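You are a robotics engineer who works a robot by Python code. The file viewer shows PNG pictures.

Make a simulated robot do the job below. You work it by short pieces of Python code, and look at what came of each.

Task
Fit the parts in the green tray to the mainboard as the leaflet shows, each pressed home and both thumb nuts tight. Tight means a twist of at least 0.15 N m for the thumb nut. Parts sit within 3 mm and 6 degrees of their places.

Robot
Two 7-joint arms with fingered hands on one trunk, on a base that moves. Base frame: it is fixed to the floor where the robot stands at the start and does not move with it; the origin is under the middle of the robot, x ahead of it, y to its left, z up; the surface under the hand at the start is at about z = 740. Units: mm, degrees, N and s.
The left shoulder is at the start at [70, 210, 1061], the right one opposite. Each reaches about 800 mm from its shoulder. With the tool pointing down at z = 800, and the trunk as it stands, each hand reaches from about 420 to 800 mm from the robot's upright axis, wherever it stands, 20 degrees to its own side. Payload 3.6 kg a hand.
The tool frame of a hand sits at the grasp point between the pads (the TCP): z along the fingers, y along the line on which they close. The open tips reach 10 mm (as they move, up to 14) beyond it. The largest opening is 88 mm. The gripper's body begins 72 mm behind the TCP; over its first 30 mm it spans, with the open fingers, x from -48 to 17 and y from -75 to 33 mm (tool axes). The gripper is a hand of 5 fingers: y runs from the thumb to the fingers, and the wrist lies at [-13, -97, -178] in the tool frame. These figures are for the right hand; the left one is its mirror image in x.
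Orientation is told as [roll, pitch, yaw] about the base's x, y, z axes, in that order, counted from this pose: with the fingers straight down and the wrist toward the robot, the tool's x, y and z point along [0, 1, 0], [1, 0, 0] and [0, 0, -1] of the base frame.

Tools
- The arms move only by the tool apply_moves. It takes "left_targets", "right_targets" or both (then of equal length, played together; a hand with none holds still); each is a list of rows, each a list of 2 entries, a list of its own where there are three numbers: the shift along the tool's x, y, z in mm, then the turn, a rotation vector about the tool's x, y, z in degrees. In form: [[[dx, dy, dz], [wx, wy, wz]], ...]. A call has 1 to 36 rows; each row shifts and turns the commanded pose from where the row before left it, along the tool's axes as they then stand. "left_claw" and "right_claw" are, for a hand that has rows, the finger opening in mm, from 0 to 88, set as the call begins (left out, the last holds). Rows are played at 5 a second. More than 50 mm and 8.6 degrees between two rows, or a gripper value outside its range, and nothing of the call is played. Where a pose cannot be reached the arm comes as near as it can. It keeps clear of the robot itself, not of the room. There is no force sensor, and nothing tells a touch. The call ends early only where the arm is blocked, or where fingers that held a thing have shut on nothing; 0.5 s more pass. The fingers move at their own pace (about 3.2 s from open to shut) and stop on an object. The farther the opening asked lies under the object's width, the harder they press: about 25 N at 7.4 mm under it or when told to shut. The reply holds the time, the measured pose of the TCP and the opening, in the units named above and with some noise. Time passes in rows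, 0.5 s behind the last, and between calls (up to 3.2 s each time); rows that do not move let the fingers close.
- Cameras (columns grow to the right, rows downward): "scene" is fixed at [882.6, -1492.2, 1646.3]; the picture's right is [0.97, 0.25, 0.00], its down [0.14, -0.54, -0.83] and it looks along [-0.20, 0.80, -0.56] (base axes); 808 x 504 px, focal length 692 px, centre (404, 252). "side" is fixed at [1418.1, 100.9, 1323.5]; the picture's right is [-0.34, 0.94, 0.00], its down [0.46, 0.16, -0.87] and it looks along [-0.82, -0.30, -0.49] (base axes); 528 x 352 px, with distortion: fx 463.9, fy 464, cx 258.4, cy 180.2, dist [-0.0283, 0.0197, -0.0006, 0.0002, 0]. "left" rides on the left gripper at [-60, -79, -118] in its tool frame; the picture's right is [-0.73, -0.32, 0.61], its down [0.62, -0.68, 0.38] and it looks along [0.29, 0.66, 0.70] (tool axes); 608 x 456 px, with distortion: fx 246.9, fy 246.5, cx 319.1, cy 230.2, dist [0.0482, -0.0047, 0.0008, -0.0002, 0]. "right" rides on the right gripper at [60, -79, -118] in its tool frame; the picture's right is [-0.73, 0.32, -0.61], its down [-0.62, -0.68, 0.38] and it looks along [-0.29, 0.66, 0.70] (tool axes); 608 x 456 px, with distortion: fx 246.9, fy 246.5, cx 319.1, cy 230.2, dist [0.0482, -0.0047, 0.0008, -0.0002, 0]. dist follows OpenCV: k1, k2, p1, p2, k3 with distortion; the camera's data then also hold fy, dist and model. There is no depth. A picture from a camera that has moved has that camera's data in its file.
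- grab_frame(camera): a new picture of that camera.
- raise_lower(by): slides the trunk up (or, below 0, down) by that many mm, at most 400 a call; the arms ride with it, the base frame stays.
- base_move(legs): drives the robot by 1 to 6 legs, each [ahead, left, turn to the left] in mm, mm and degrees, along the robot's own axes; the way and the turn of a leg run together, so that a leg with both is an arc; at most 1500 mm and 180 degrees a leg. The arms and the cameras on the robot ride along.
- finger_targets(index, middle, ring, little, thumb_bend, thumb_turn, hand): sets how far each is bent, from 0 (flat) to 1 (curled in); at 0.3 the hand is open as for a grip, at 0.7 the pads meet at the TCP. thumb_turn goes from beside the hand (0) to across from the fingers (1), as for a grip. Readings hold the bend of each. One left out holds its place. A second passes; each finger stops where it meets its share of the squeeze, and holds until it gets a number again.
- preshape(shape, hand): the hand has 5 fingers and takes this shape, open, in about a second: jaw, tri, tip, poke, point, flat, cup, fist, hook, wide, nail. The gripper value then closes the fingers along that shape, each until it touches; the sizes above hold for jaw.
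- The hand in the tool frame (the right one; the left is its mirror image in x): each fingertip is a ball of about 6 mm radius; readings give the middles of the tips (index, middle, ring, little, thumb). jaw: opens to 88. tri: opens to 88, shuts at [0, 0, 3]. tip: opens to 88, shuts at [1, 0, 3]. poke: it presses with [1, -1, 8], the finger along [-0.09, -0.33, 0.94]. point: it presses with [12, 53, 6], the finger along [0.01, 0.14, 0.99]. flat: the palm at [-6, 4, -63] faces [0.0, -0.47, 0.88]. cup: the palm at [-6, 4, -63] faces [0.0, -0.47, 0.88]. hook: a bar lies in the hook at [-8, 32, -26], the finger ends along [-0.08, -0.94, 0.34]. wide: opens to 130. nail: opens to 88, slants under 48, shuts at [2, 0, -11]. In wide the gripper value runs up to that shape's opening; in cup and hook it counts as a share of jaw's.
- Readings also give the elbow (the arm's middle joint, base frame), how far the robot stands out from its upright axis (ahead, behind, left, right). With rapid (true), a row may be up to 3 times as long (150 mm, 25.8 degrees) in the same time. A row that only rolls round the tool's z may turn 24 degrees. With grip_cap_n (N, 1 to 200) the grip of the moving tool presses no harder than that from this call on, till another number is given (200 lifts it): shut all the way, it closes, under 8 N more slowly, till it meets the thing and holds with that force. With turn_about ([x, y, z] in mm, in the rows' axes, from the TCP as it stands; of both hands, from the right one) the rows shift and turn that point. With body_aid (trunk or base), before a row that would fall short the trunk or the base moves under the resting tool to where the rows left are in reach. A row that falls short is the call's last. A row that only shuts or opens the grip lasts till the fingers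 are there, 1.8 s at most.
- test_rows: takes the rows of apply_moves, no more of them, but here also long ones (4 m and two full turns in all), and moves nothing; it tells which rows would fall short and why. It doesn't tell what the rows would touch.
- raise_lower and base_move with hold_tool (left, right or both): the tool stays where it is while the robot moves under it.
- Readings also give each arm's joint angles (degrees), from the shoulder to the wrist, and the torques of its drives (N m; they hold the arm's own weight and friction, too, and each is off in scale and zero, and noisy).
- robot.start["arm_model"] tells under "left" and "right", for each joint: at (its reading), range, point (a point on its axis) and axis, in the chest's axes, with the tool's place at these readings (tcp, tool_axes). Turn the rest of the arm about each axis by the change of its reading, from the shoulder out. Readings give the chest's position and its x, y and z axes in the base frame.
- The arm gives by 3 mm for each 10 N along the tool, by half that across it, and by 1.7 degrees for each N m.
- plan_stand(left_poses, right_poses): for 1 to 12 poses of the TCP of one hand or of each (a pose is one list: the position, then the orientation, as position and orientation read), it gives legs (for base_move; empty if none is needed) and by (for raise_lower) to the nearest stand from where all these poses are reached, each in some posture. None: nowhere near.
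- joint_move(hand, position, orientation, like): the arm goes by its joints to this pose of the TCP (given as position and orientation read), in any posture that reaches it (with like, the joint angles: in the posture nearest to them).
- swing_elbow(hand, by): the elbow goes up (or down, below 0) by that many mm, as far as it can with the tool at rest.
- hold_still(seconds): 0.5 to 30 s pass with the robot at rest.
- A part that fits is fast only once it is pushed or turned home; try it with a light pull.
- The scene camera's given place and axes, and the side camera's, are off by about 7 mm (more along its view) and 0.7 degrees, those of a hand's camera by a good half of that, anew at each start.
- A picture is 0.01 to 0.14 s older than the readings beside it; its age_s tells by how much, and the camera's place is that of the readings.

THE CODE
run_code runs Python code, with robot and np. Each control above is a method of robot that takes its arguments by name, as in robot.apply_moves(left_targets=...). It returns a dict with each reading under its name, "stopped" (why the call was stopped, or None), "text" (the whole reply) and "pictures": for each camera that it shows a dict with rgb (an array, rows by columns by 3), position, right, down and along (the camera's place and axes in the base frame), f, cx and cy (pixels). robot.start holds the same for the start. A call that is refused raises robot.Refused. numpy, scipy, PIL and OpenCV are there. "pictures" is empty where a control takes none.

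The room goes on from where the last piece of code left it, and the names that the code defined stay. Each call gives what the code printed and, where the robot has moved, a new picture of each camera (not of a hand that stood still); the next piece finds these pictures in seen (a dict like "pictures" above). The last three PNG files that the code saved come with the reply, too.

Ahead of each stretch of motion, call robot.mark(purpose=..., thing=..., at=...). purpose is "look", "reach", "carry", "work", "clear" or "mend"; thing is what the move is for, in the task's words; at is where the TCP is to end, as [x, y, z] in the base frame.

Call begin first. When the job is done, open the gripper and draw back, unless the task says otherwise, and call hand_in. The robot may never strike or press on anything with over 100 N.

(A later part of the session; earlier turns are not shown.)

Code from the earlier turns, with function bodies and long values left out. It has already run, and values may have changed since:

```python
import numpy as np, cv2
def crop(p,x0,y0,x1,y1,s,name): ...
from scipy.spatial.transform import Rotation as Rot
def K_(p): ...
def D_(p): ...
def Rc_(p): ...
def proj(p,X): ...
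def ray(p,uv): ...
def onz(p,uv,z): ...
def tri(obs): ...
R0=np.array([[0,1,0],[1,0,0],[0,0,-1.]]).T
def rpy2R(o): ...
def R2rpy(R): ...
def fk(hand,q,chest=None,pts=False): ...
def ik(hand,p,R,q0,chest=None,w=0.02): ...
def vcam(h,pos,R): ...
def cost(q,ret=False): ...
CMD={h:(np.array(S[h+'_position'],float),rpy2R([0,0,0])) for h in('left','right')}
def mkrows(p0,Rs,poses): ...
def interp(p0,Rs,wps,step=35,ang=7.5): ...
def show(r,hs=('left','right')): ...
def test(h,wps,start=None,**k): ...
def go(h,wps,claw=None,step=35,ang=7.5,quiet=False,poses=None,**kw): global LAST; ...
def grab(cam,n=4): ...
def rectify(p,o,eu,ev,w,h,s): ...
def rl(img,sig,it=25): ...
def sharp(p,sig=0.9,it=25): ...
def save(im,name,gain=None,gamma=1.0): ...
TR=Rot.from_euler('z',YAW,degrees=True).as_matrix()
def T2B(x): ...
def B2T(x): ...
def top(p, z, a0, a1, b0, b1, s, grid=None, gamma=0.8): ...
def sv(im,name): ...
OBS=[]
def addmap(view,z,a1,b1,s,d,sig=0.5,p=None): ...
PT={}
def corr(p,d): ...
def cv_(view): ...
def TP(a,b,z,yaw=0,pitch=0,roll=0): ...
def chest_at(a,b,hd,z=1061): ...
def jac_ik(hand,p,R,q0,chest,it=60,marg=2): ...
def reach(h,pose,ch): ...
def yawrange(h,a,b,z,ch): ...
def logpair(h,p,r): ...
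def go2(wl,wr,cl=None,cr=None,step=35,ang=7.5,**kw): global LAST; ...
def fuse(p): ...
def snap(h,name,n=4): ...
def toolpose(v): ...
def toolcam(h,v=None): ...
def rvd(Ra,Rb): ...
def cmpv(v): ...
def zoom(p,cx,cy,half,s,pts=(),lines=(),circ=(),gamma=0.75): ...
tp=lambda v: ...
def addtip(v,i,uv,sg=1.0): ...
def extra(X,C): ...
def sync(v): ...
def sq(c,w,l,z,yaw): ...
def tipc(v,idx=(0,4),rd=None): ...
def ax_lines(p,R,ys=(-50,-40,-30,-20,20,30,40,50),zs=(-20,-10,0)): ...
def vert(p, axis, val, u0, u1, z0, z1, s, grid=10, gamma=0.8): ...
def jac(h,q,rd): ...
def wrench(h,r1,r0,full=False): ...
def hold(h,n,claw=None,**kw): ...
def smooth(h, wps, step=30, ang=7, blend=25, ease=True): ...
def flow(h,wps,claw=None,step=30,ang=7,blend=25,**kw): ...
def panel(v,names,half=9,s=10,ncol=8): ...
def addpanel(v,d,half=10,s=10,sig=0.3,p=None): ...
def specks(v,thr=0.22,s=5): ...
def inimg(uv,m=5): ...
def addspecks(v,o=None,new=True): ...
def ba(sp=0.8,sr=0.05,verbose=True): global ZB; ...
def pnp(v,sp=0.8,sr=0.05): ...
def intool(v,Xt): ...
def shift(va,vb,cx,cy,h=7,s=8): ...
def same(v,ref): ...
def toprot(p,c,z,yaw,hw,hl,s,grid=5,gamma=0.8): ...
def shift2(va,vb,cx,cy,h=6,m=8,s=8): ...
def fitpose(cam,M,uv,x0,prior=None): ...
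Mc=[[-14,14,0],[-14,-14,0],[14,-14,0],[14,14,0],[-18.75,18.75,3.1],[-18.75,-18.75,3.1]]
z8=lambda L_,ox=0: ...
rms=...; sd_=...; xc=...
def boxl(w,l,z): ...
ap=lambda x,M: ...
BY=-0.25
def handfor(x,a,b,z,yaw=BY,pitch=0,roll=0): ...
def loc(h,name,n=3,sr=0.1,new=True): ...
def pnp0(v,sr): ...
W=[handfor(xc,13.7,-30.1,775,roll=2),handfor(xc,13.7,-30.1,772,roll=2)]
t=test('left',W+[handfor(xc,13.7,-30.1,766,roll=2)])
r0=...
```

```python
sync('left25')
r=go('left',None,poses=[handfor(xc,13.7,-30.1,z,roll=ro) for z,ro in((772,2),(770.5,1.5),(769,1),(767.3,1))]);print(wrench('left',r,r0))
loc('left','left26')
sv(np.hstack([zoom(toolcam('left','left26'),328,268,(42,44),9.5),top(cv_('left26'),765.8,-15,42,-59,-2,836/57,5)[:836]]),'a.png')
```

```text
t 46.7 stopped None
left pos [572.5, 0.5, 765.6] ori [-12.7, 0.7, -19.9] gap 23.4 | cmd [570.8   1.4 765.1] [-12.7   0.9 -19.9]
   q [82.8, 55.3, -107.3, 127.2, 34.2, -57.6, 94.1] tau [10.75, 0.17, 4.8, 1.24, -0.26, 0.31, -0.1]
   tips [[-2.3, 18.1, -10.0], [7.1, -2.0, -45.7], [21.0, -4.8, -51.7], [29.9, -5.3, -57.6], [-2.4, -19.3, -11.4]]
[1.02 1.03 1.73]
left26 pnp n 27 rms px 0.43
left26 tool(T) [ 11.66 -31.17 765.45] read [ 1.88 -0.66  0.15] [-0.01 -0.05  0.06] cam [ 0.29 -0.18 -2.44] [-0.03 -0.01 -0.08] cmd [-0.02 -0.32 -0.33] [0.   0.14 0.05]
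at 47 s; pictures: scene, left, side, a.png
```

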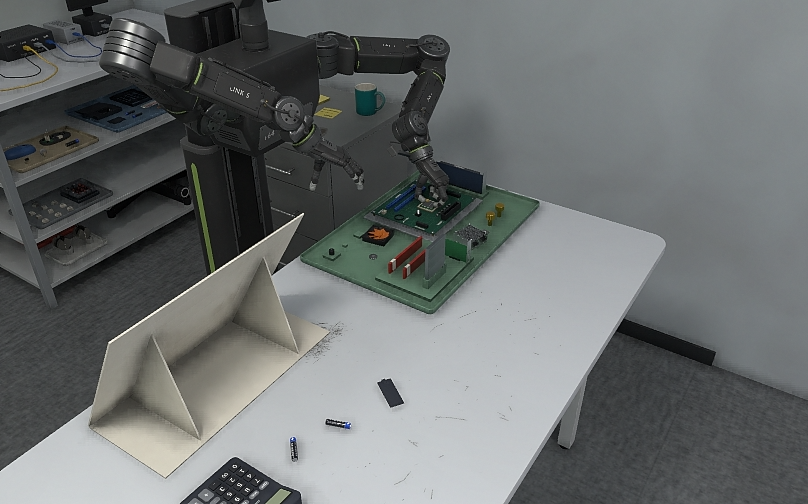

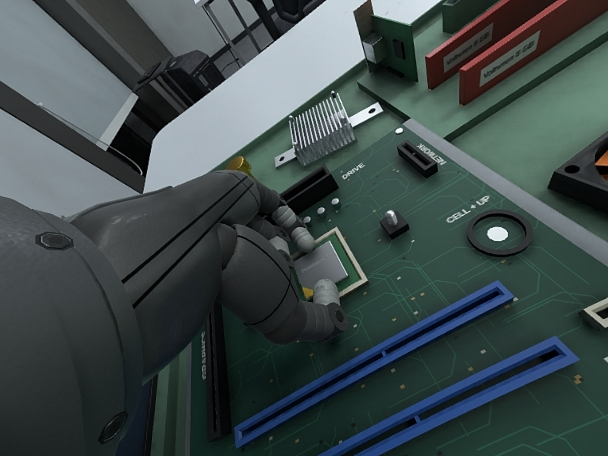

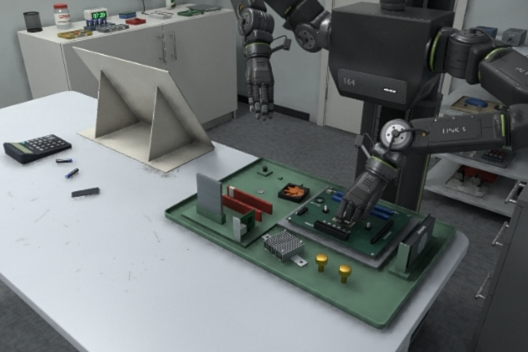

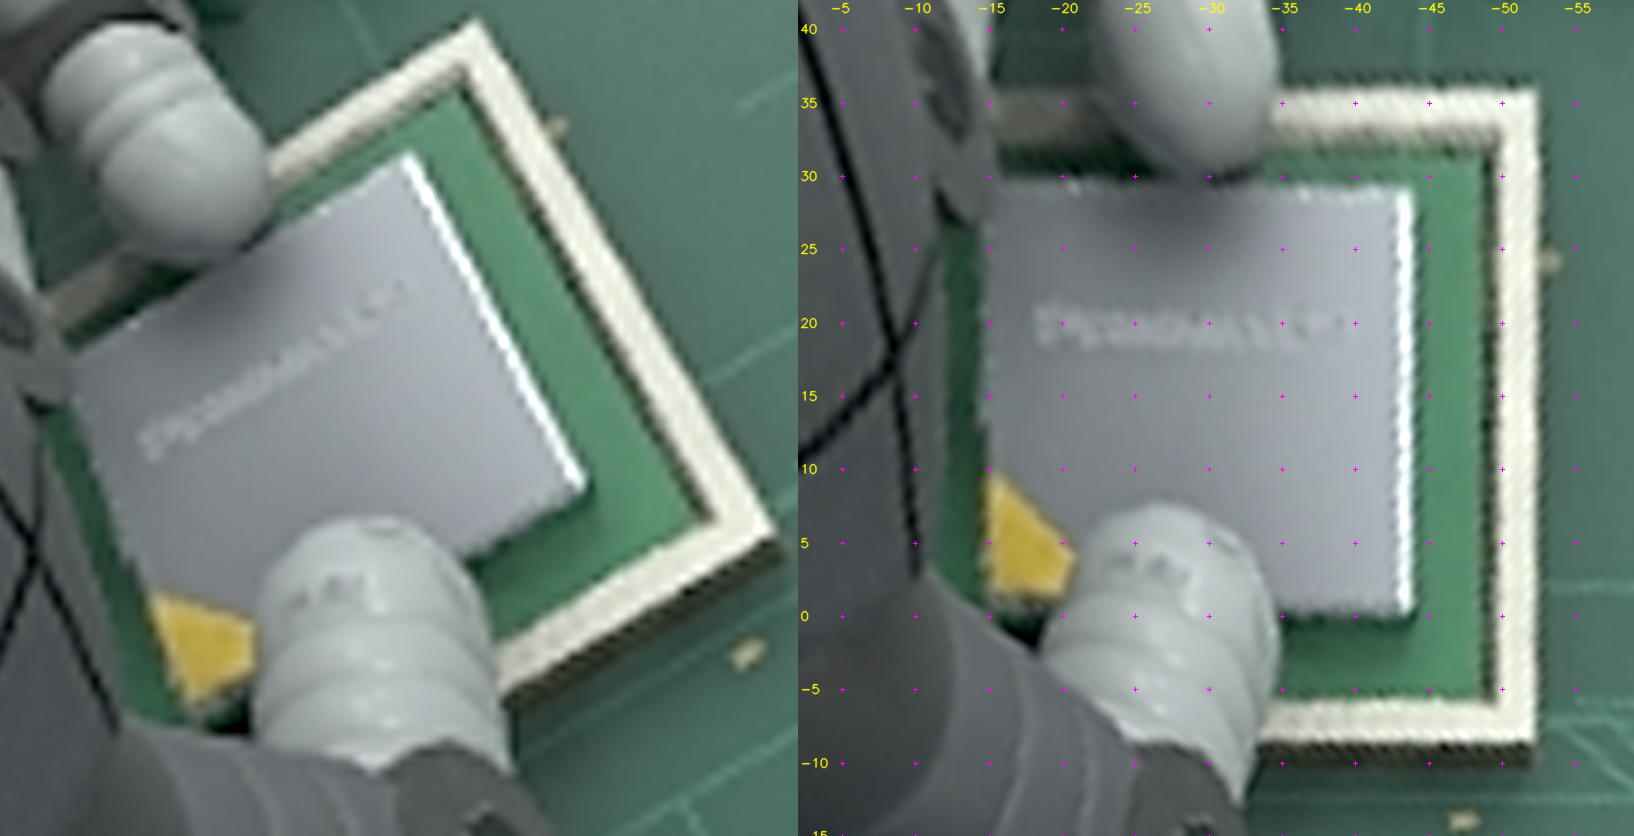

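```python
robot.mark(purpose='work',thing='processor',at=handfor(xc,13.7,-30.1,763)[0].round().tolist())
r=go('left',None,poses=[handfor(xc,13.7,-30.1,z,roll=1) for z in(765.3,763.3,761.8)]);print(wrench('left',r,r0))
loc('left','left27')
sv(np.hstack([top(cv_(v),765.8,-15,42,-59,-2,12,5) for v in('left26','left27')]),'a.png')
```

```text
t 47.6 stopped None
left pos [572.1, 0.2, 763.6] ori [-12.8, 0.6, -20.1] gap 24.8 | cmd [570.8   1.4 759.6] [-12.7   0.9 -19.9]
   q [82.3, 55.3, -107.3, 126.9, 33.6, -57.2, 94.2] tau [6.02, -0.59, 2.18, 0.16, 0.72, -0.22, -0.23]
   tips [[-2.0, 17.9, -10.9], [7.1, -2.0, -45.7], [21.0, -4.8, -51.7], [29.9, -5.3, -57.6], [-2.2, -19.0, -11.5]]
[ 2.1   0.58 10.65]
left27 pnp n 27 rms px 0.47
left27 tool(T) [ 11.57 -31.45 763.13] read [ 1.69 -0.8   0.47] [ 0.05 -0.03 -0.07] cam [ 1.29 -0.45 -1.42] [ 0.06 -0.02 -0.02] cmd [ 0.07 -0.04 -3.51] [0.16 0.25 0.11]
at 48 s; pictures: scene, side, a.png
```

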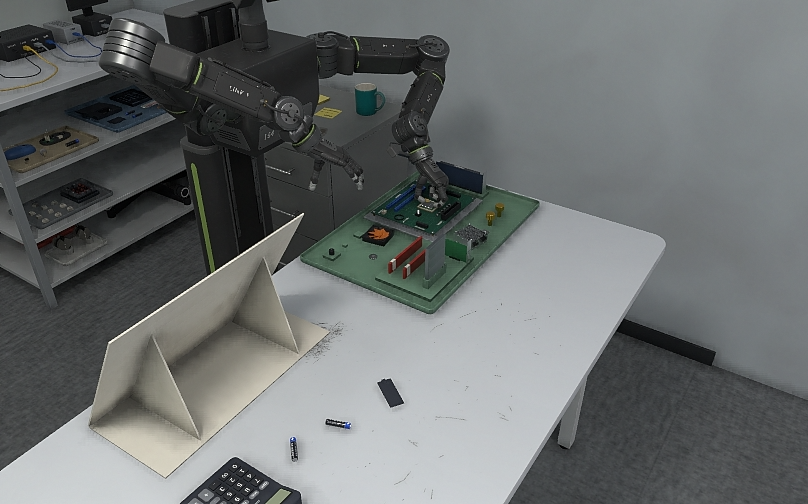

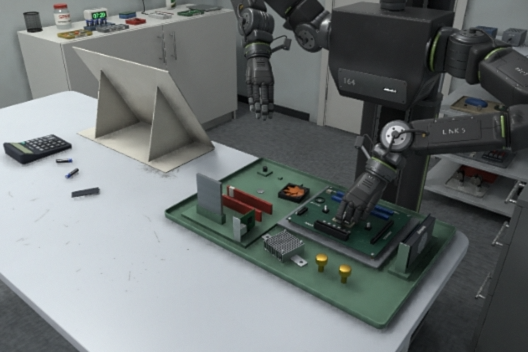

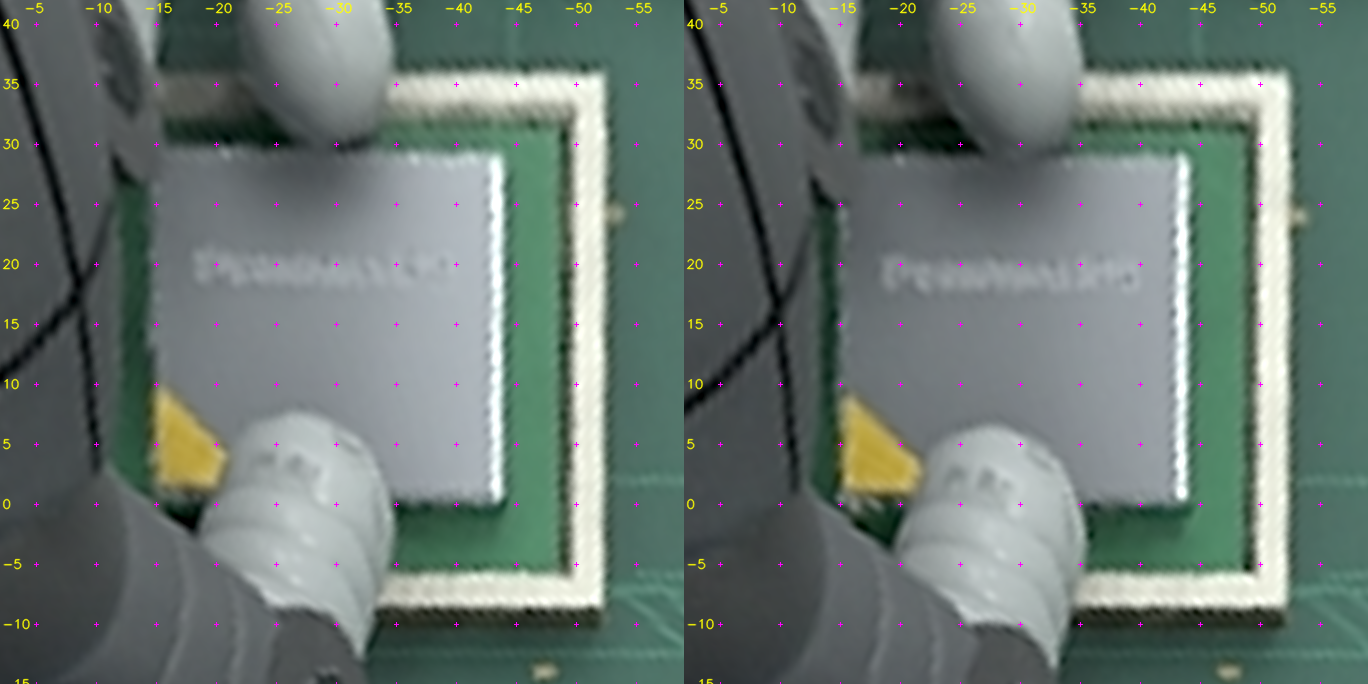

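```python
r=go('left',None,poses=[handfor(xc,13.7,-30.1,z,roll=1) for z in(765,767.6)]);print(wrench('left',r,r0))
loc('left','left28')
sv(np.hstack([top(cv_(v),765.8,-15,42,-59,-2,12,5) for v in('left27','left28')]),'a.png')
```

```text
t 48.6 stopped None
left pos [572.0, 0.7, 765.5] ori [-12.8, 0.8, -19.9] gap 23.7 | cmd [570.8   1.4 765.4] [-12.7   0.9 -19.9]
   q [82.6, 55.3, -107.1, 127.2, 34.2, -57.7, 94.1] tau [12.31, 0.52, 5.5, 1.24, -0.25, 0.24, -0.12]
   tips [[-2.3, 17.8, -9.8], [7.1, -2.0, -45.7], [21.0, -4.8, -51.7], [29.9, -5.3, -57.6], [0.0, -19.0, -11.1]]
[ 2.28 -0.32 -1.36]
left28 pnp n 27 rms px 0.43
left28 tool(T) [ 11.49 -31.61 764.84] read [ 1.51 -0.19  0.66] [-0.05 -0.01  0.04] cam [ 1.3   0.68 -0.1 ] [0.07 0.06 0.02] cmd [0.15 0.13 0.58] [0.06 0.08 0.03]
at 49 s; pictures: scene, side, a.png
```

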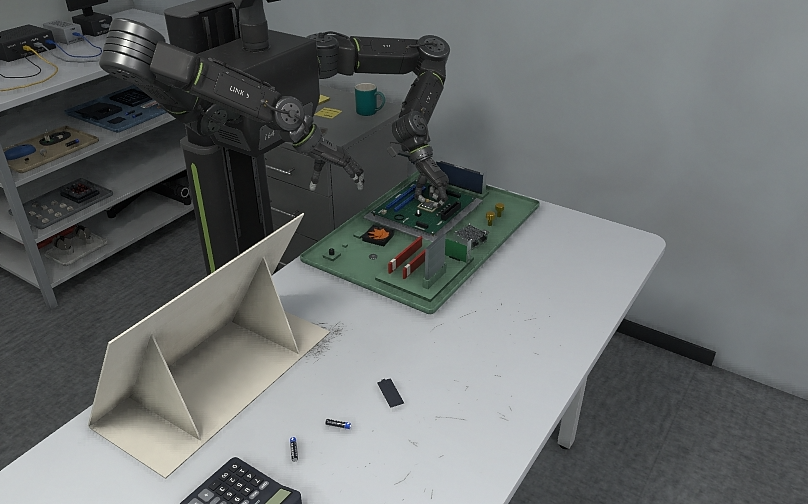

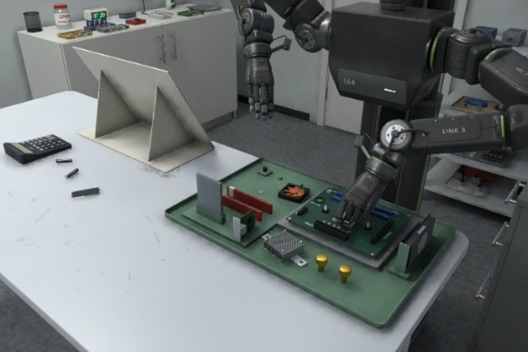

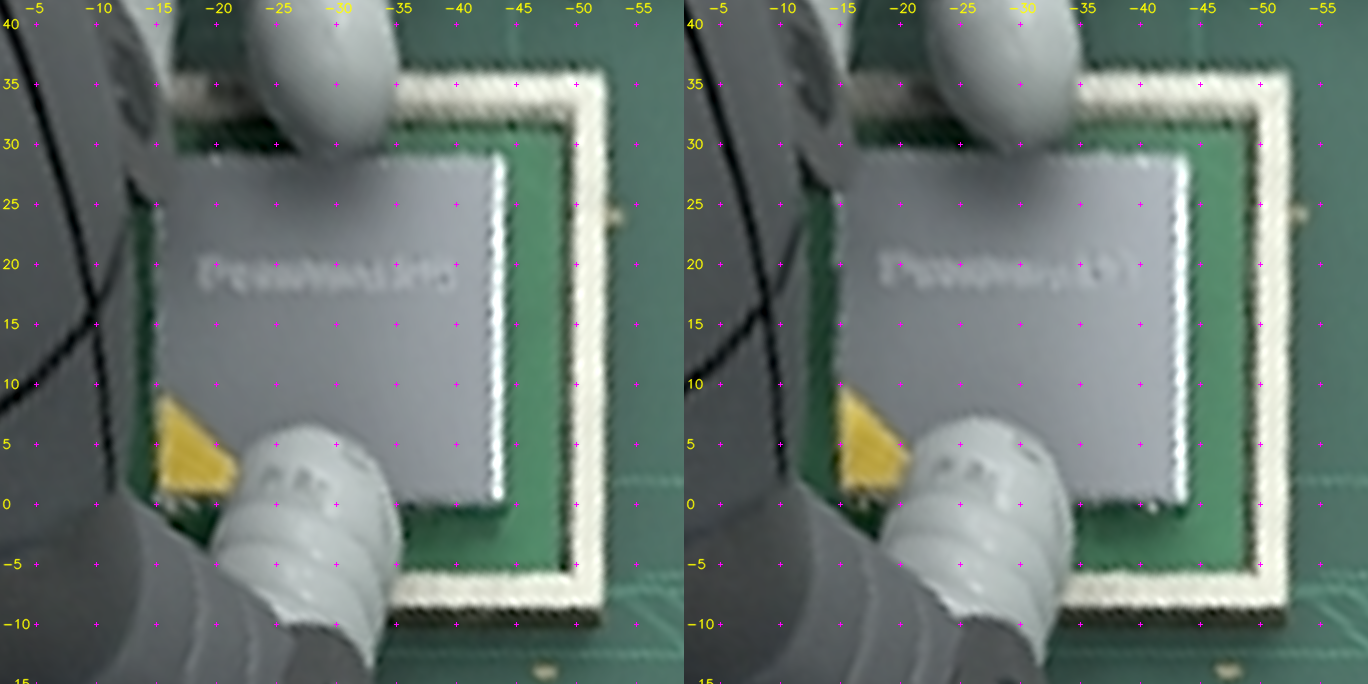

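```python
r=go('left',None,poses=[handfor(xc,13.7,-30.1,z,roll=1) for z in(768.9,)]);print(wrench('left',r,r0))
loc('left','left29')
sv(np.hstack([top(cv_(v),765.8,-15,42,-59,-2,12,5) for v in('left27','left29')]),'a.png')
```

```text
t 49.1 stopped None
left pos [570.4, -0.2, 766.1] ori [-12.8, 0.8, -19.9] gap 23.6 | cmd [570.8   1.4 766.7] [-12.7   0.9 -19.9]
   q [82.7, 55.3, -107.0, 127.3, 34.4, -57.8, 94.0] tau [12.44, -0.87, 5.26, 1.12, -0.35, 0.21, -0.17]
   tips [[-2.3, 17.8, -9.8], [7.1, -2.0, -45.7], [21.0, -4.8, -51.7], [29.9, -5.3, -57.6], [0.0, -19.0, -11.1]]
[ 1.22  0.19 -0.15]
left29 pnp n 26 rms px 0.41
left29 tool(T) [ 11.54 -31.97 766.18] read [ 0.24 -1.21 -0.08] [-0.05  0.    0.07] cam [ 0.42  0.17 -1.8 ] [ 0.01  0.11 -0.09] cmd [0.1  0.48 0.54] [0.06 0.09 0.06]
at 49 s; pictures: scene, side, a.png
```

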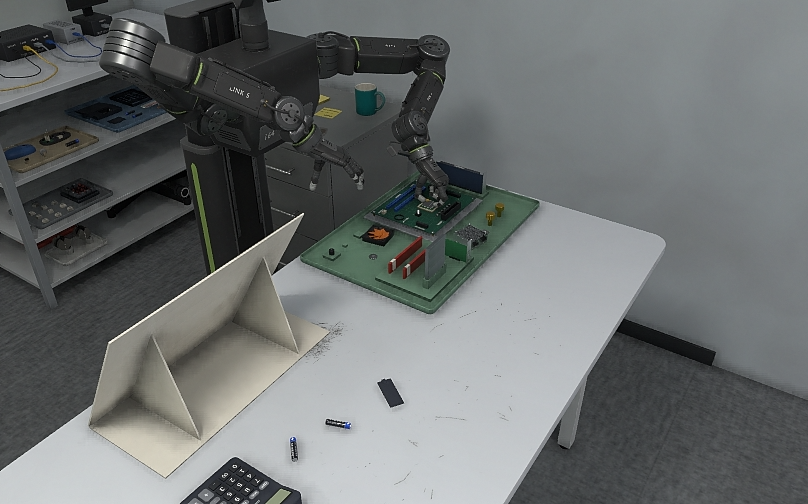

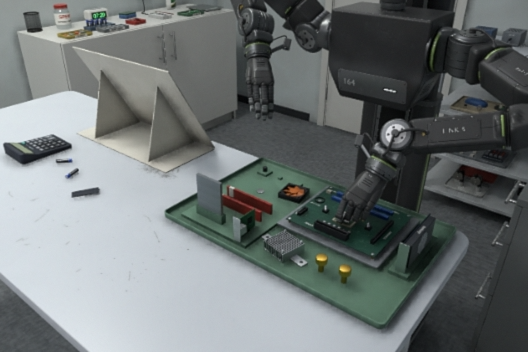

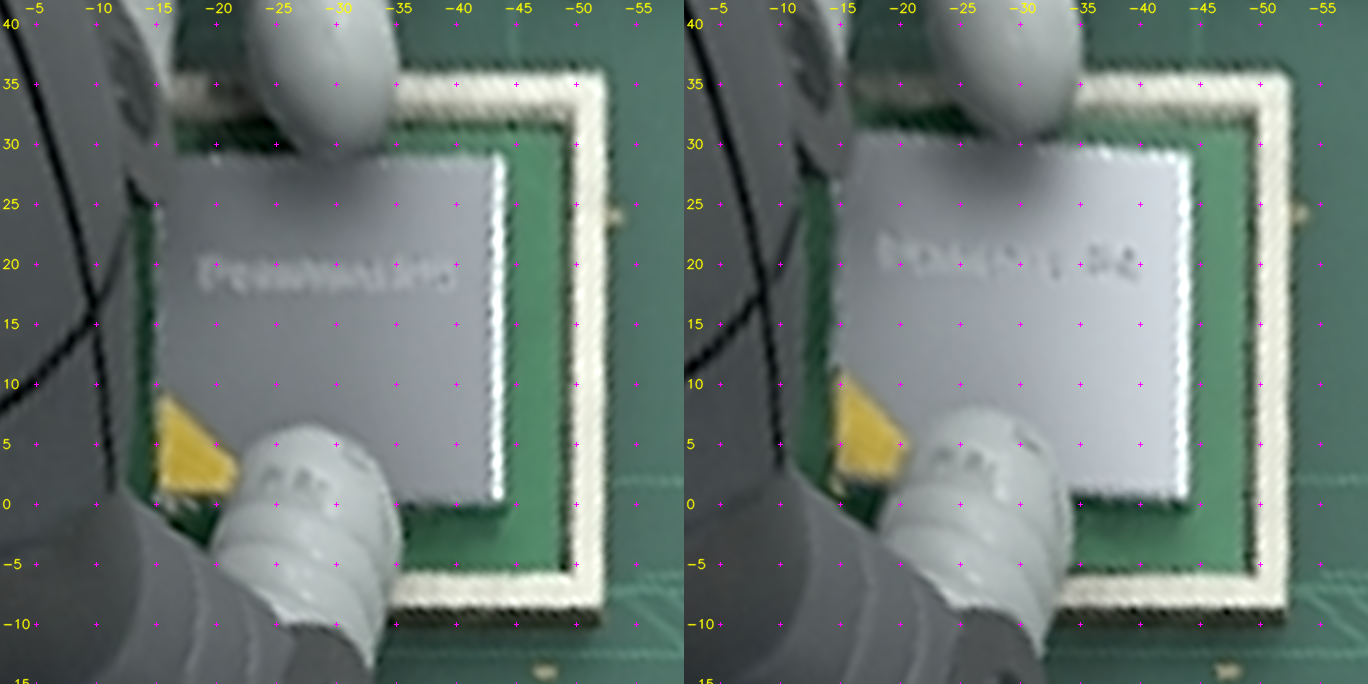

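```python
r=go('left',None,poses=[handfor(xc,13.7,-30.1,z,roll=ro) for z,ro in((766.5,1),(764,2),(761,3),(758,4),(756,4))]);print(wrench('left',r,r0))
loc('left','left30')
r=go('left',None,poses=[handfor(xc,13.7,-30.1,z,roll=4) for z in(761,765,768.3)]);print(wrench('left',r,r0))
loc('left','left31')
sv(np.hstack([top(cv_(v),765.8,-15,42,-59,-2,9.5,5) for v in('left27','left30','left31')]),'a.png')
```

```text
t 50.4 stopped None
left pos [569.6, -0.4, 761.0] ori [-9.9, 0.6, -20.0] gap 26.6 | cmd [570.9   1.6 753.7] [ -9.7   0.9 -19.9]
   q [83.9, 53.1, -108.8, 126.4, 34.0, -60.0, 94.4] tau [2.98, -1.53, 0.3, -0.35, 1.08, 0.0, -0.26]
   tips [[-2.3, 19.1, -11.2], [7.1, -2.0, -45.7], [21.0, -4.8, -51.7], [29.9, -5.3, -57.6], [-1.0, -19.4, -12.5]]
[-0.11  3.04 18.79]
left30 pnp n 26 rms px 0.44
left30 tool(T) [ 11.43 -32.09 762.2 ] read [-0.35 -1.54 -1.2 ] [ 0.02 -0.05 -0.08] cam [-0.5  -0.36 -0.57] [-0.01  0.05 -0.01] cmd [ 0.21  0.72 -8.45] [0.24 0.27 0.05]
t 51.4 stopped None
left pos [570.8, 1.7, 763.6] ori [-10.0, 0.9, -19.8] gap 24.3 | cmd [570.9   1.6 766. ] [ -9.7   0.9 -19.9]
   q [84.2, 53.5, -108.4, 127.3, 34.6, -60.8, 94.1] tau [12.39, 0.19, 5.73, 1.31, -0.33, 0.15, -0.11]
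   tips [[-2.1, 17.3, -9.9], [7.1, -2.0, -45.7], [21.0, -4.8, -51.7], [29.9, -5.3, -57.6], [-0.7, -19.2, -11.0]]
[ 2.32 -0.72 -2.15]
left31 pnp n 27 rms px 0.42
left31 tool(T) [ 11.36 -31.88 764.59] read [ 0.18  0.63 -0.99] [-0.14  0.    0.11] cam [-0.84  0.23 -0.58] [-0.03 -0.03  0.  ] cmd [0.28 0.51 1.46] [0.17 0.03 0.05]
at 51 s; pictures: scene, side, a.png
```

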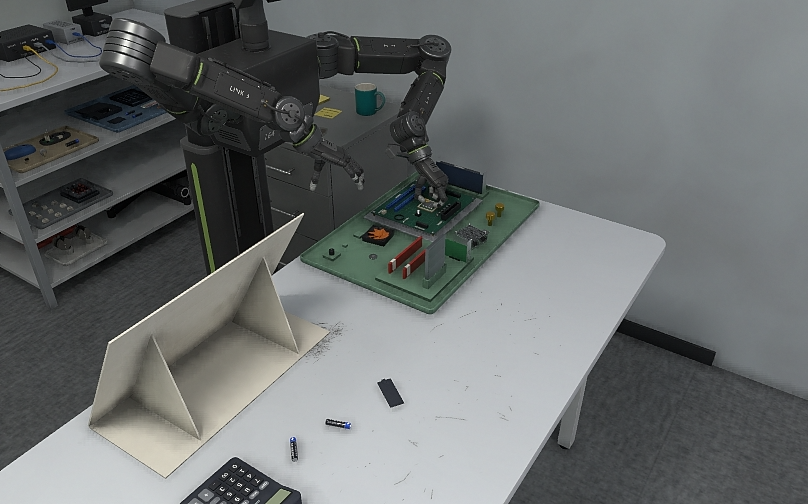

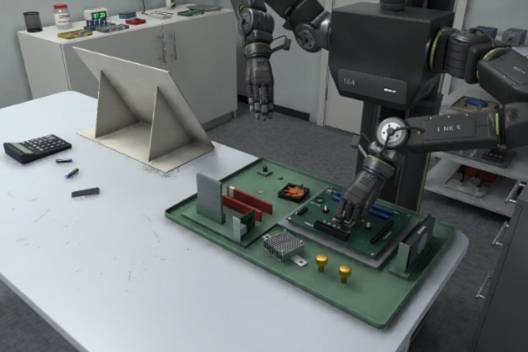

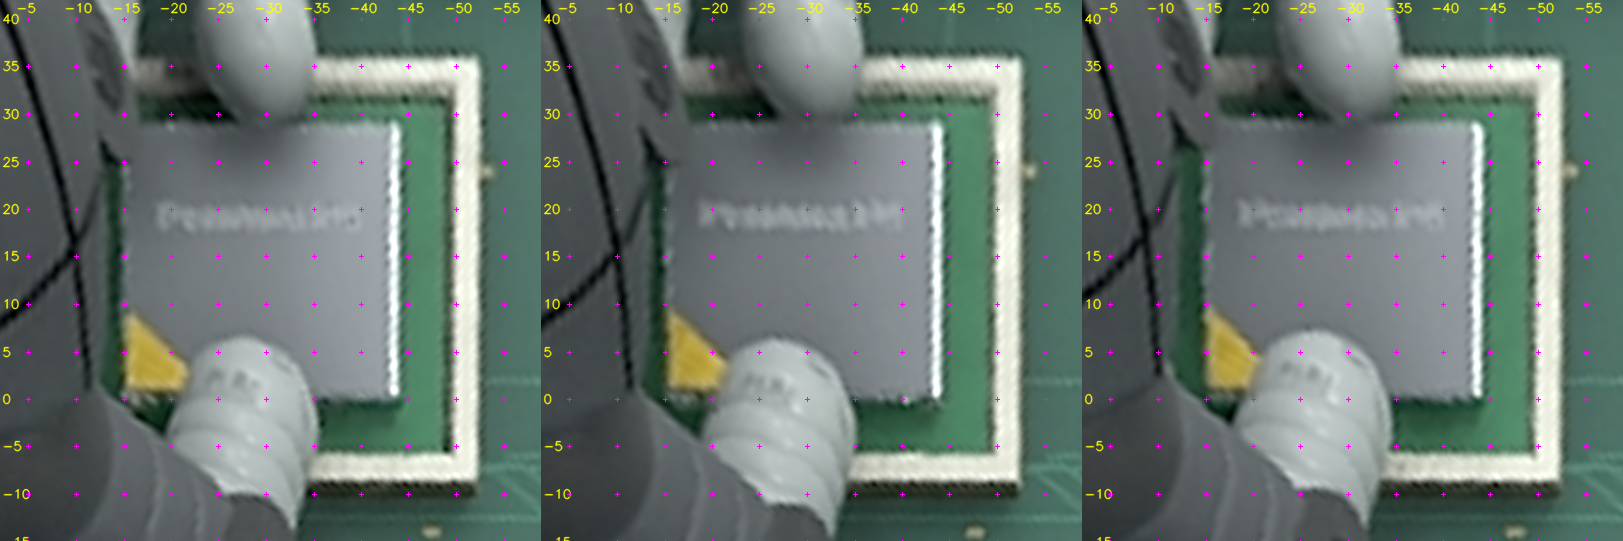

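```python
r=go('left',None,poses=[handfor(xc,13.7,-30.1,z,roll=4) for z in(769.0,)]);print(wrench('left',r,r0))
loc('left','left32')
sv(np.hstack([top(cv_(v),765.8,-15,42,-59,-2,9.5,5) for v in('left30','left32')]),'a.png')
```

```text
t 51.7 stopped None
left pos [570.8, 1.7, 763.9] ori [-10.0, 0.8, -19.8] gap 24.3 | cmd [570.9   1.6 766.7] [ -9.7   0.9 -19.9]
   q [84.2, 53.5, -108.4, 127.3, 34.6, -60.8, 94.1] tau [12.08, -0.13, 5.4, 1.12, -0.36, 0.18, -0.13]
   tips [[-2.1, 17.3, -9.9], [7.1, -2.0, -45.7], [21.0, -4.8, -51.7], [29.9, -5.3, -57.6], [-0.7, -19.2, -11.0]]
[ 1.4  -0.13 -0.57]
left32 pnp n 27 rms px 0.40
left32 tool(T) [ 11.27 -31.84 765.07] read [ 0.28  0.59 -1.17] [-0.1  -0.06  0.11] cam [-0.73  0.25 -0.68] [ 0.01 -0.02 -0.  ] cmd [0.38 0.47 1.68] [0.21 0.06 0.04]
at 52 s; pictures: scene, side, a.png
```

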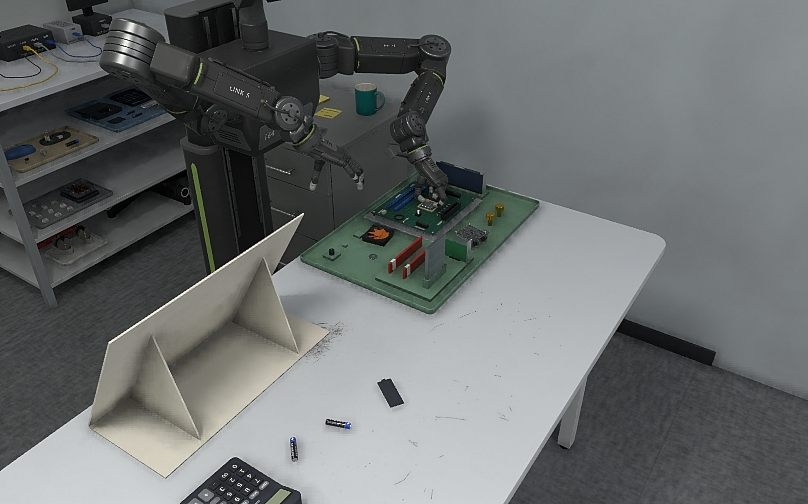

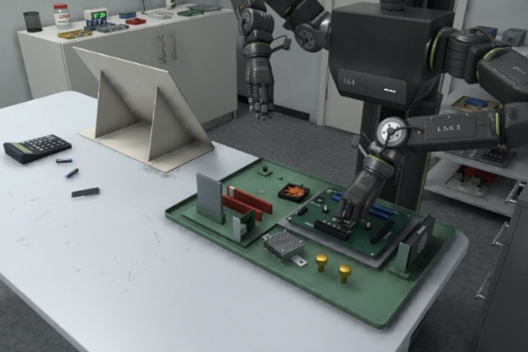

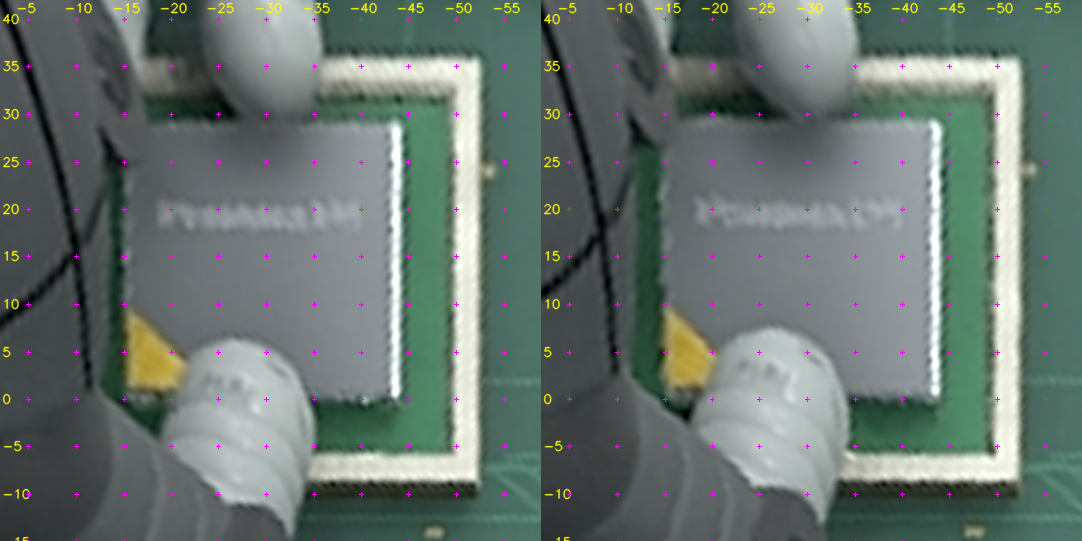

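```python
sync('left32')
robot.mark(purpose='clear',thing='processor',at=T2B([30,10,835]).round().tolist())
p,R=CMD['left']
r=go('left',None,poses=[(p,R),(p+[0,0,0.5],R),(p+[0,0,3],R)],claw=30,grip_cap_n=200,quiet=True)
r=flow('left',[TP(13,-30,790,-5,0,-6),TP(30,10,835,-35)],step=30,ang=8)
loc('left','left33',4)
ba(sr=0.08)
sv(top(cv_('left33'),766.5,-95,95,-145,30,7,10),'a.png')
sv(np.hstack([zoom(cv_(v),*proj(cv_(v),T2B(PT['buz']-[0,0,6]))[0],h,200/h) for v,h in(('right1',25),('right0',20),('side0',12.5),('scene0',12.5))]),'b.png')
```

```text
t 55.4 stopped None
left pos [601.4, 34.1, 836.3] ori [-0.1, 0.1, -53.8] gap 29.7 | cmd [601.6  34.7 835. ] [  0.    0.  -53.9]
   q [101.7, 61.9, -112.4, 122.5, 67.3, -44.5, 35.2] tau [12.2, -2.03, 5.58, -0.14, -0.11, 0.39, -0.12]
   tips [[-1.0, 20.4, -9.7], [7.1, -2.4, -40.0], [21.5, -5.8, -45.5], [31.8, -6.5, -51.9], [-0.1, -20.8, -11.1]]
left33 pnp n 29 rms px 0.31
left33 tool(T) [ 30.25  10.21 835.28] read [-0.25 -0.89  1.02] [-0.06 -0.1   0.04] cam [ 0.5  -1.35 -0.34] [ 0.14  0.16 -0.06] cmd [-0.25 -0.21 -0.28] [-0.03 -0.24 -0.06]
shift of the map [-0.13 -0.44  0.35] ZB 762.10
left0 n41 0.14 | left1 n31 0.13 | left10 n3 0.05 | left12 n3 0.23 | left17 n3 0.13 | left2 n6 0.10 | left24 n32 0.07 | left25 n25 0.05 | left26 n27 0.07 | left27 n27 0.15 | left28 n27 0.06 | left29 n26 0.05 | left3 n4 0.61 !nut2 | left30 n26 0.06 | left31 n27 0.05 | left32 n27 0.05 | left33 n29 0.07 | left5 n2 0.11 | left8b n10 0.10 | left9 n3 0.14 | right0 n25 0.23 | right1 n43 0.20 | scene0 n13 0.31 | side0 n17 0.15
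left [ 0.4   3.44 -1.13 -0.09  0.06  0.11] +- [0.34 0.33 0.8  0.06 0.07 0.07]
right [ 0.46 -2.26 -0.74 -0.1   0.22 -0.06] +- [0.48 0.51 0.91 0.1  0.09 0.09]
{'buz': [-73.1, -320.2, 760.9], 'c1': [54.7, -0.7, 767.7], 'c6': [54.5, -60.9, 767.7], 'coin': [9.4, -270.7, 743.9], 'cpu': [188.2, 133.6, 746.0], 'frFL': [104.1, 89.0, 750.3], 'hold': [-20.0, -118.5, 762.5], 'hsL': [174.8, -37.1, 746.2], 'hsR': [151.7, -138.4, 746.2], 'kFL': [35.7, -8.2, 766.6], 'kFR': [35.7, -53.2, 766.5], 'kNL': [-8.5, -8.3, 766.6], 'kNR': [-8.7, -53.1, 766.6], 'nut1': [169.1, 53.7, 774.8], 'nut2': [168.9, 3.8, 774.8], 'sFL': [85.1, 68.3, 762.6], 'sFR': [84.3, -130.0, 762.6], 'sNL': [-86.9, 68.6, 762.6], 'sNR': [-87.9, -129.2, 762.6], 'tri': [-13.0, -3.9, 762.5]}
at 55 s; pictures: scene, left, side, a.png, b.png
```

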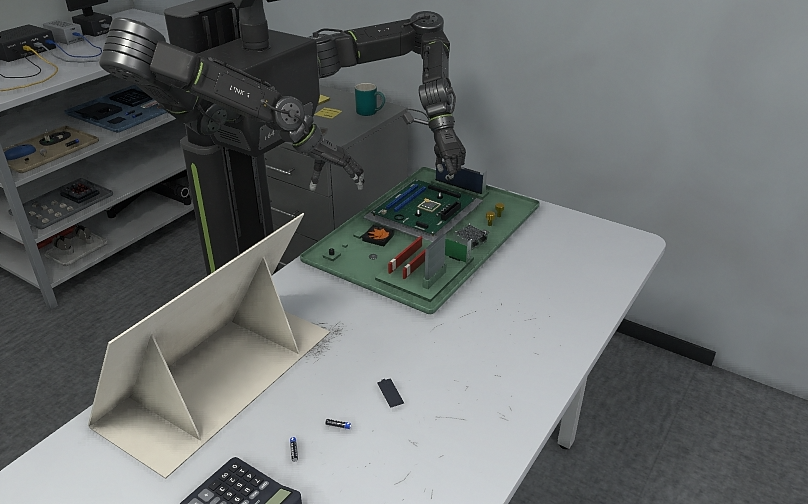

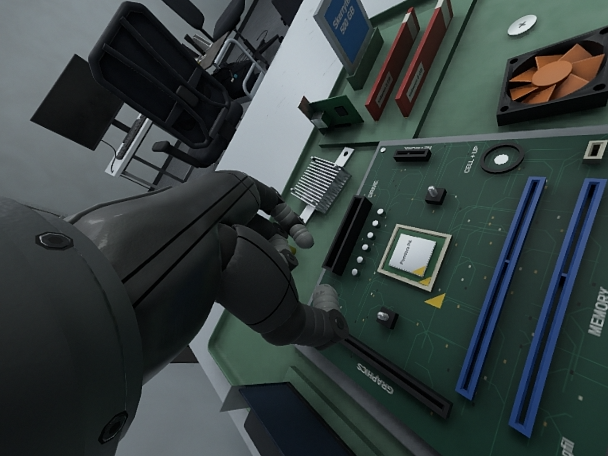

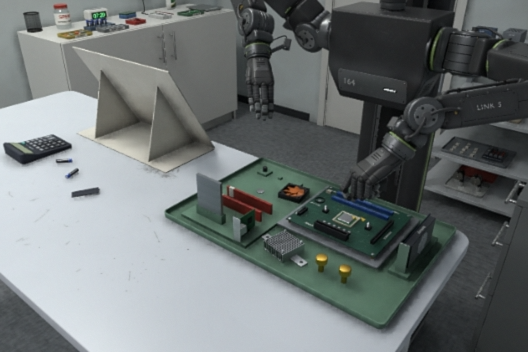

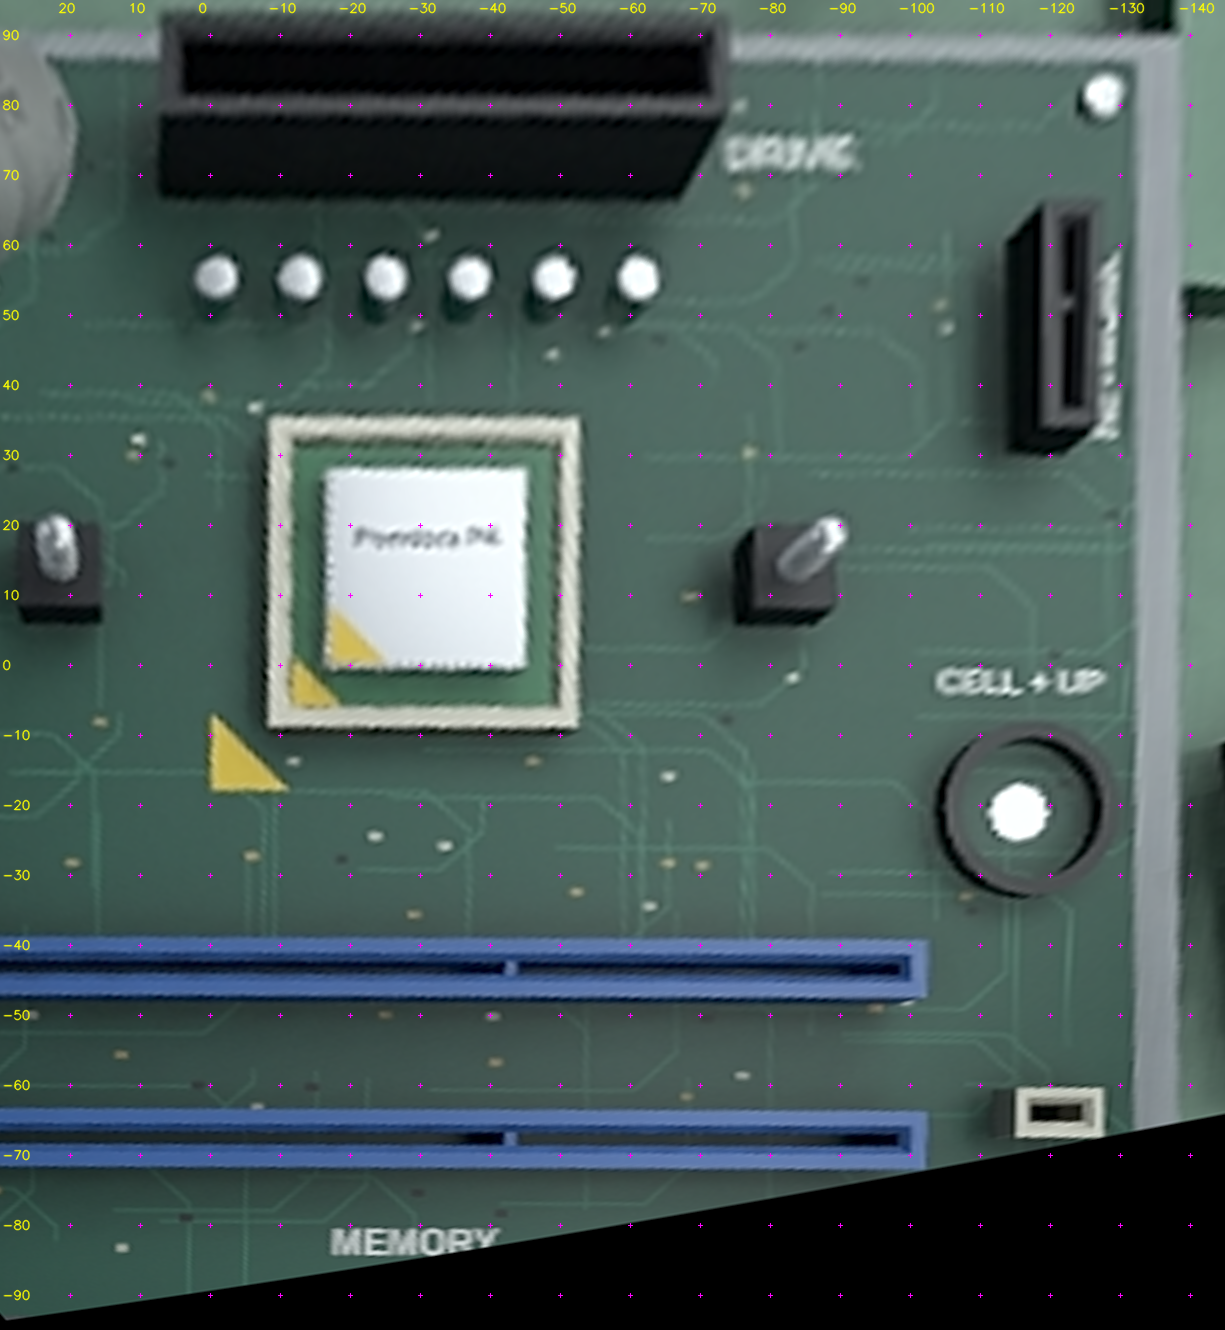

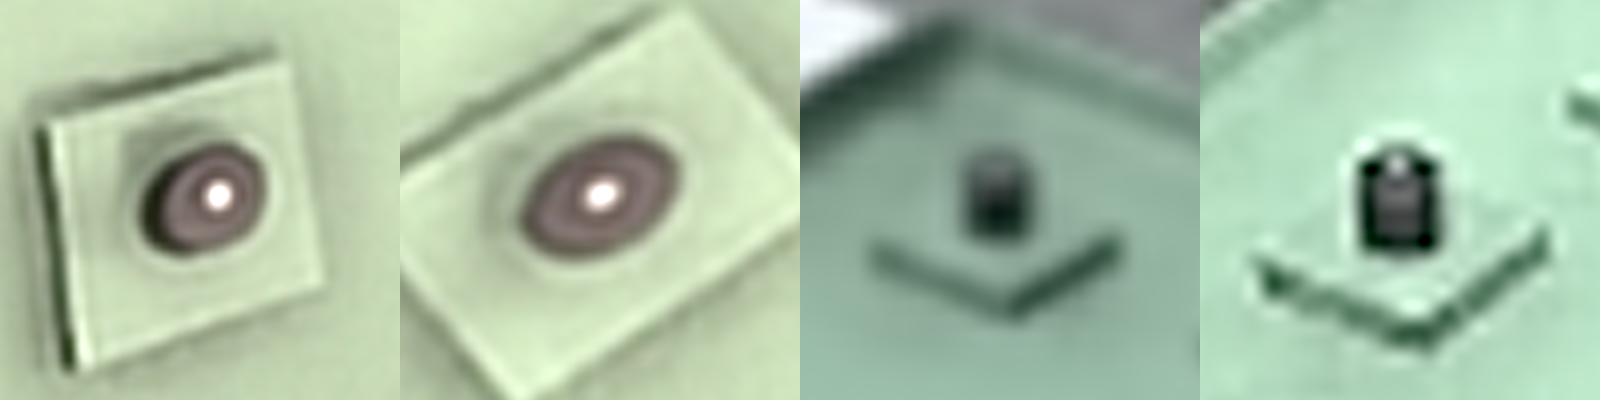

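```python
sync('right1')
robot.mark(purpose='reach',thing='buzzer',at=T2B([-73,-320,761]).round().tolist())
LAST=r=robot.preshape(shape='tri',hand='right')
def at_tool(off,a,b,z,yaw,pitch=0,roll=0):
    p,R=TP(a,b,z,yaw,pitch,roll);return p-R@np.array(off,float),R
bz=PT['buz']
r=flow('right',[at_tool([-1.5,0,3],bz[0],bz[1],778,50)],claw=26,step=30)
loc('right','right2',5);print(r['right_bend'])
sv(top(cv_('right2'),747,-110,30,-350,-160,6,10),'a.png')
sv(np.hstack([zoom(cv_('right2'),305,280,(50,55),6,circ=tipc('right2',(0,1,4)),pts=[T2B(bz)])]),'b.png')
```

```text
t 58.9 stopped None
right pos [398.1, -242.9, 779.6] ori [0.2, 0.0, 31.0] gap 26.3 | cmd [ 396.3 -243.   781. ] [ 0.   0.  31.1]
   q [-59.4, 122.3, 30.0, 138.1, 38.4, -27.0, 55.6] tau [7.93, 4.35, 3.85, 0.87, -0.07, 0.45, -0.02]
   tips [[6.9, 19.1, 3.0], [-7.3, 18.3, 3.2], [-20.6, -5.9, -46.1], [-29.6, -7.1, -52.1], [-0.4, -18.7, 2.7]]
right2 pnp n 11 rms px 0.10
right2 tool(T) [ -73.08 -319.9   780.03] read [ 0.46  1.3  -0.43] [ 0.03  0.02 -0.05] cam [ 0.38 -0.22  0.1 ] [-0.12  0.05 -0.05] cmd [-1.19  0.62  0.97] [-0.1  -0.13  0.05]
[0.58, 0.59, 0.95, 0.96, 0.58, 1.0]
at 59 s; pictures: scene, right, side, a.png, b.png
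```

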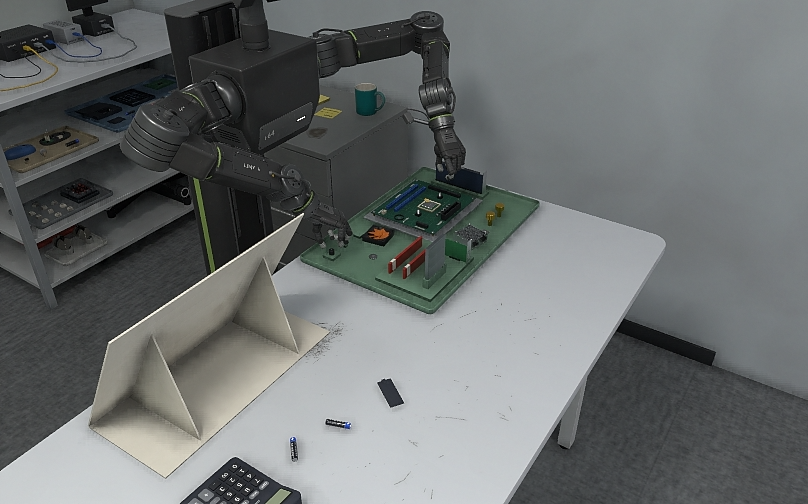

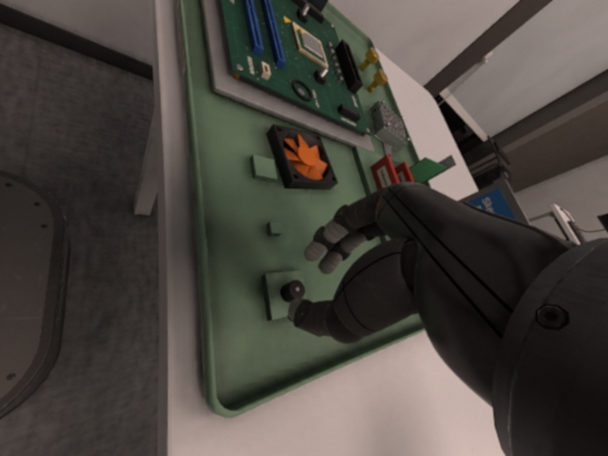

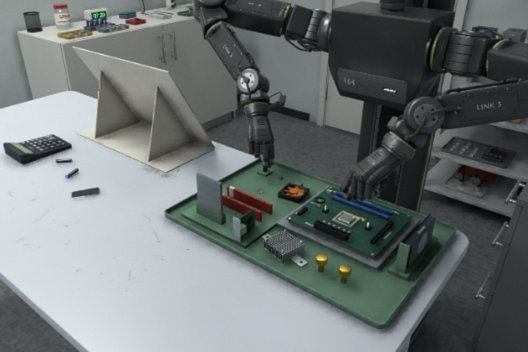

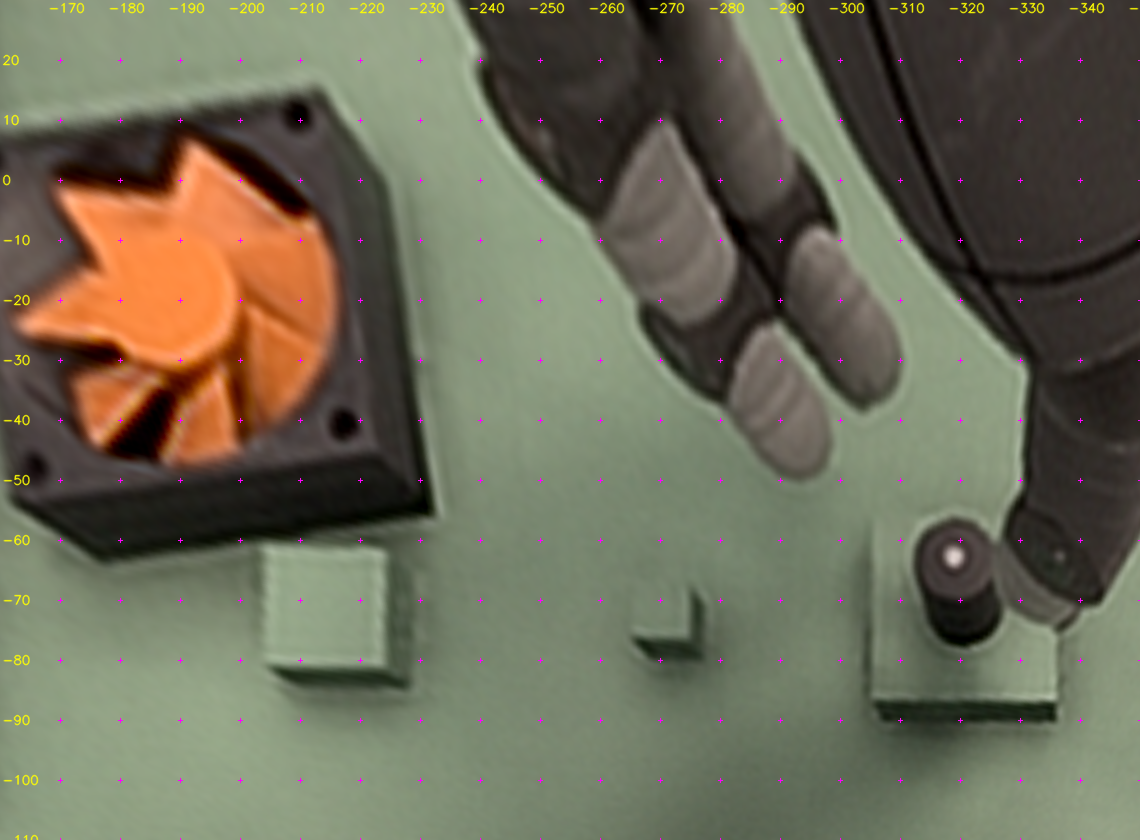

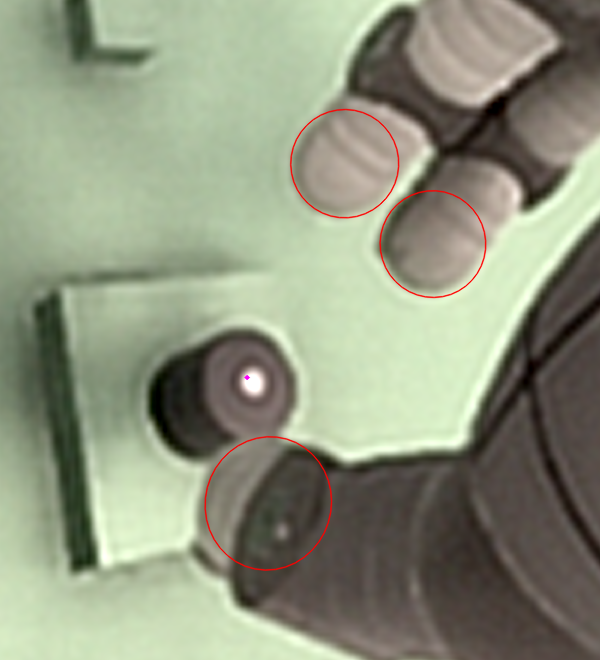

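```python
pv=cv_('right2')
OBS.append(('right2','buz',np.array([297.2,288.5]),0.2))
addtip('right2',0,(312.5,252.2));addtip('right2',1,(327,265.5))
for n,(x,y),z in(('pNL',(873,700),745),('pNR',(1056,700),745),('qC',(324,607),745),('fFR',(298,115),757),('fNR',(344,424),757),('fNL',(35,467),757)):
    uv=proj(pv,T2B([30-y/6,-160-x/6,747]))[0];OBS.append(('right2',n,uv,0.3));PT[n]=B2T(onz(pv,uv,z))
PT['fFL']=PT['fFR']+PT['fNL']-PT['fNR']
NN=['buz','pNL','pNR','qC','fFR','fNR','fNL','fFL','coin']
sv(np.vstack([panel(v,NN,12,7,9) for v in('right0','right1','right2','left33')]),'a.png')
```

```text
at 59 s; pictures: a.png
```

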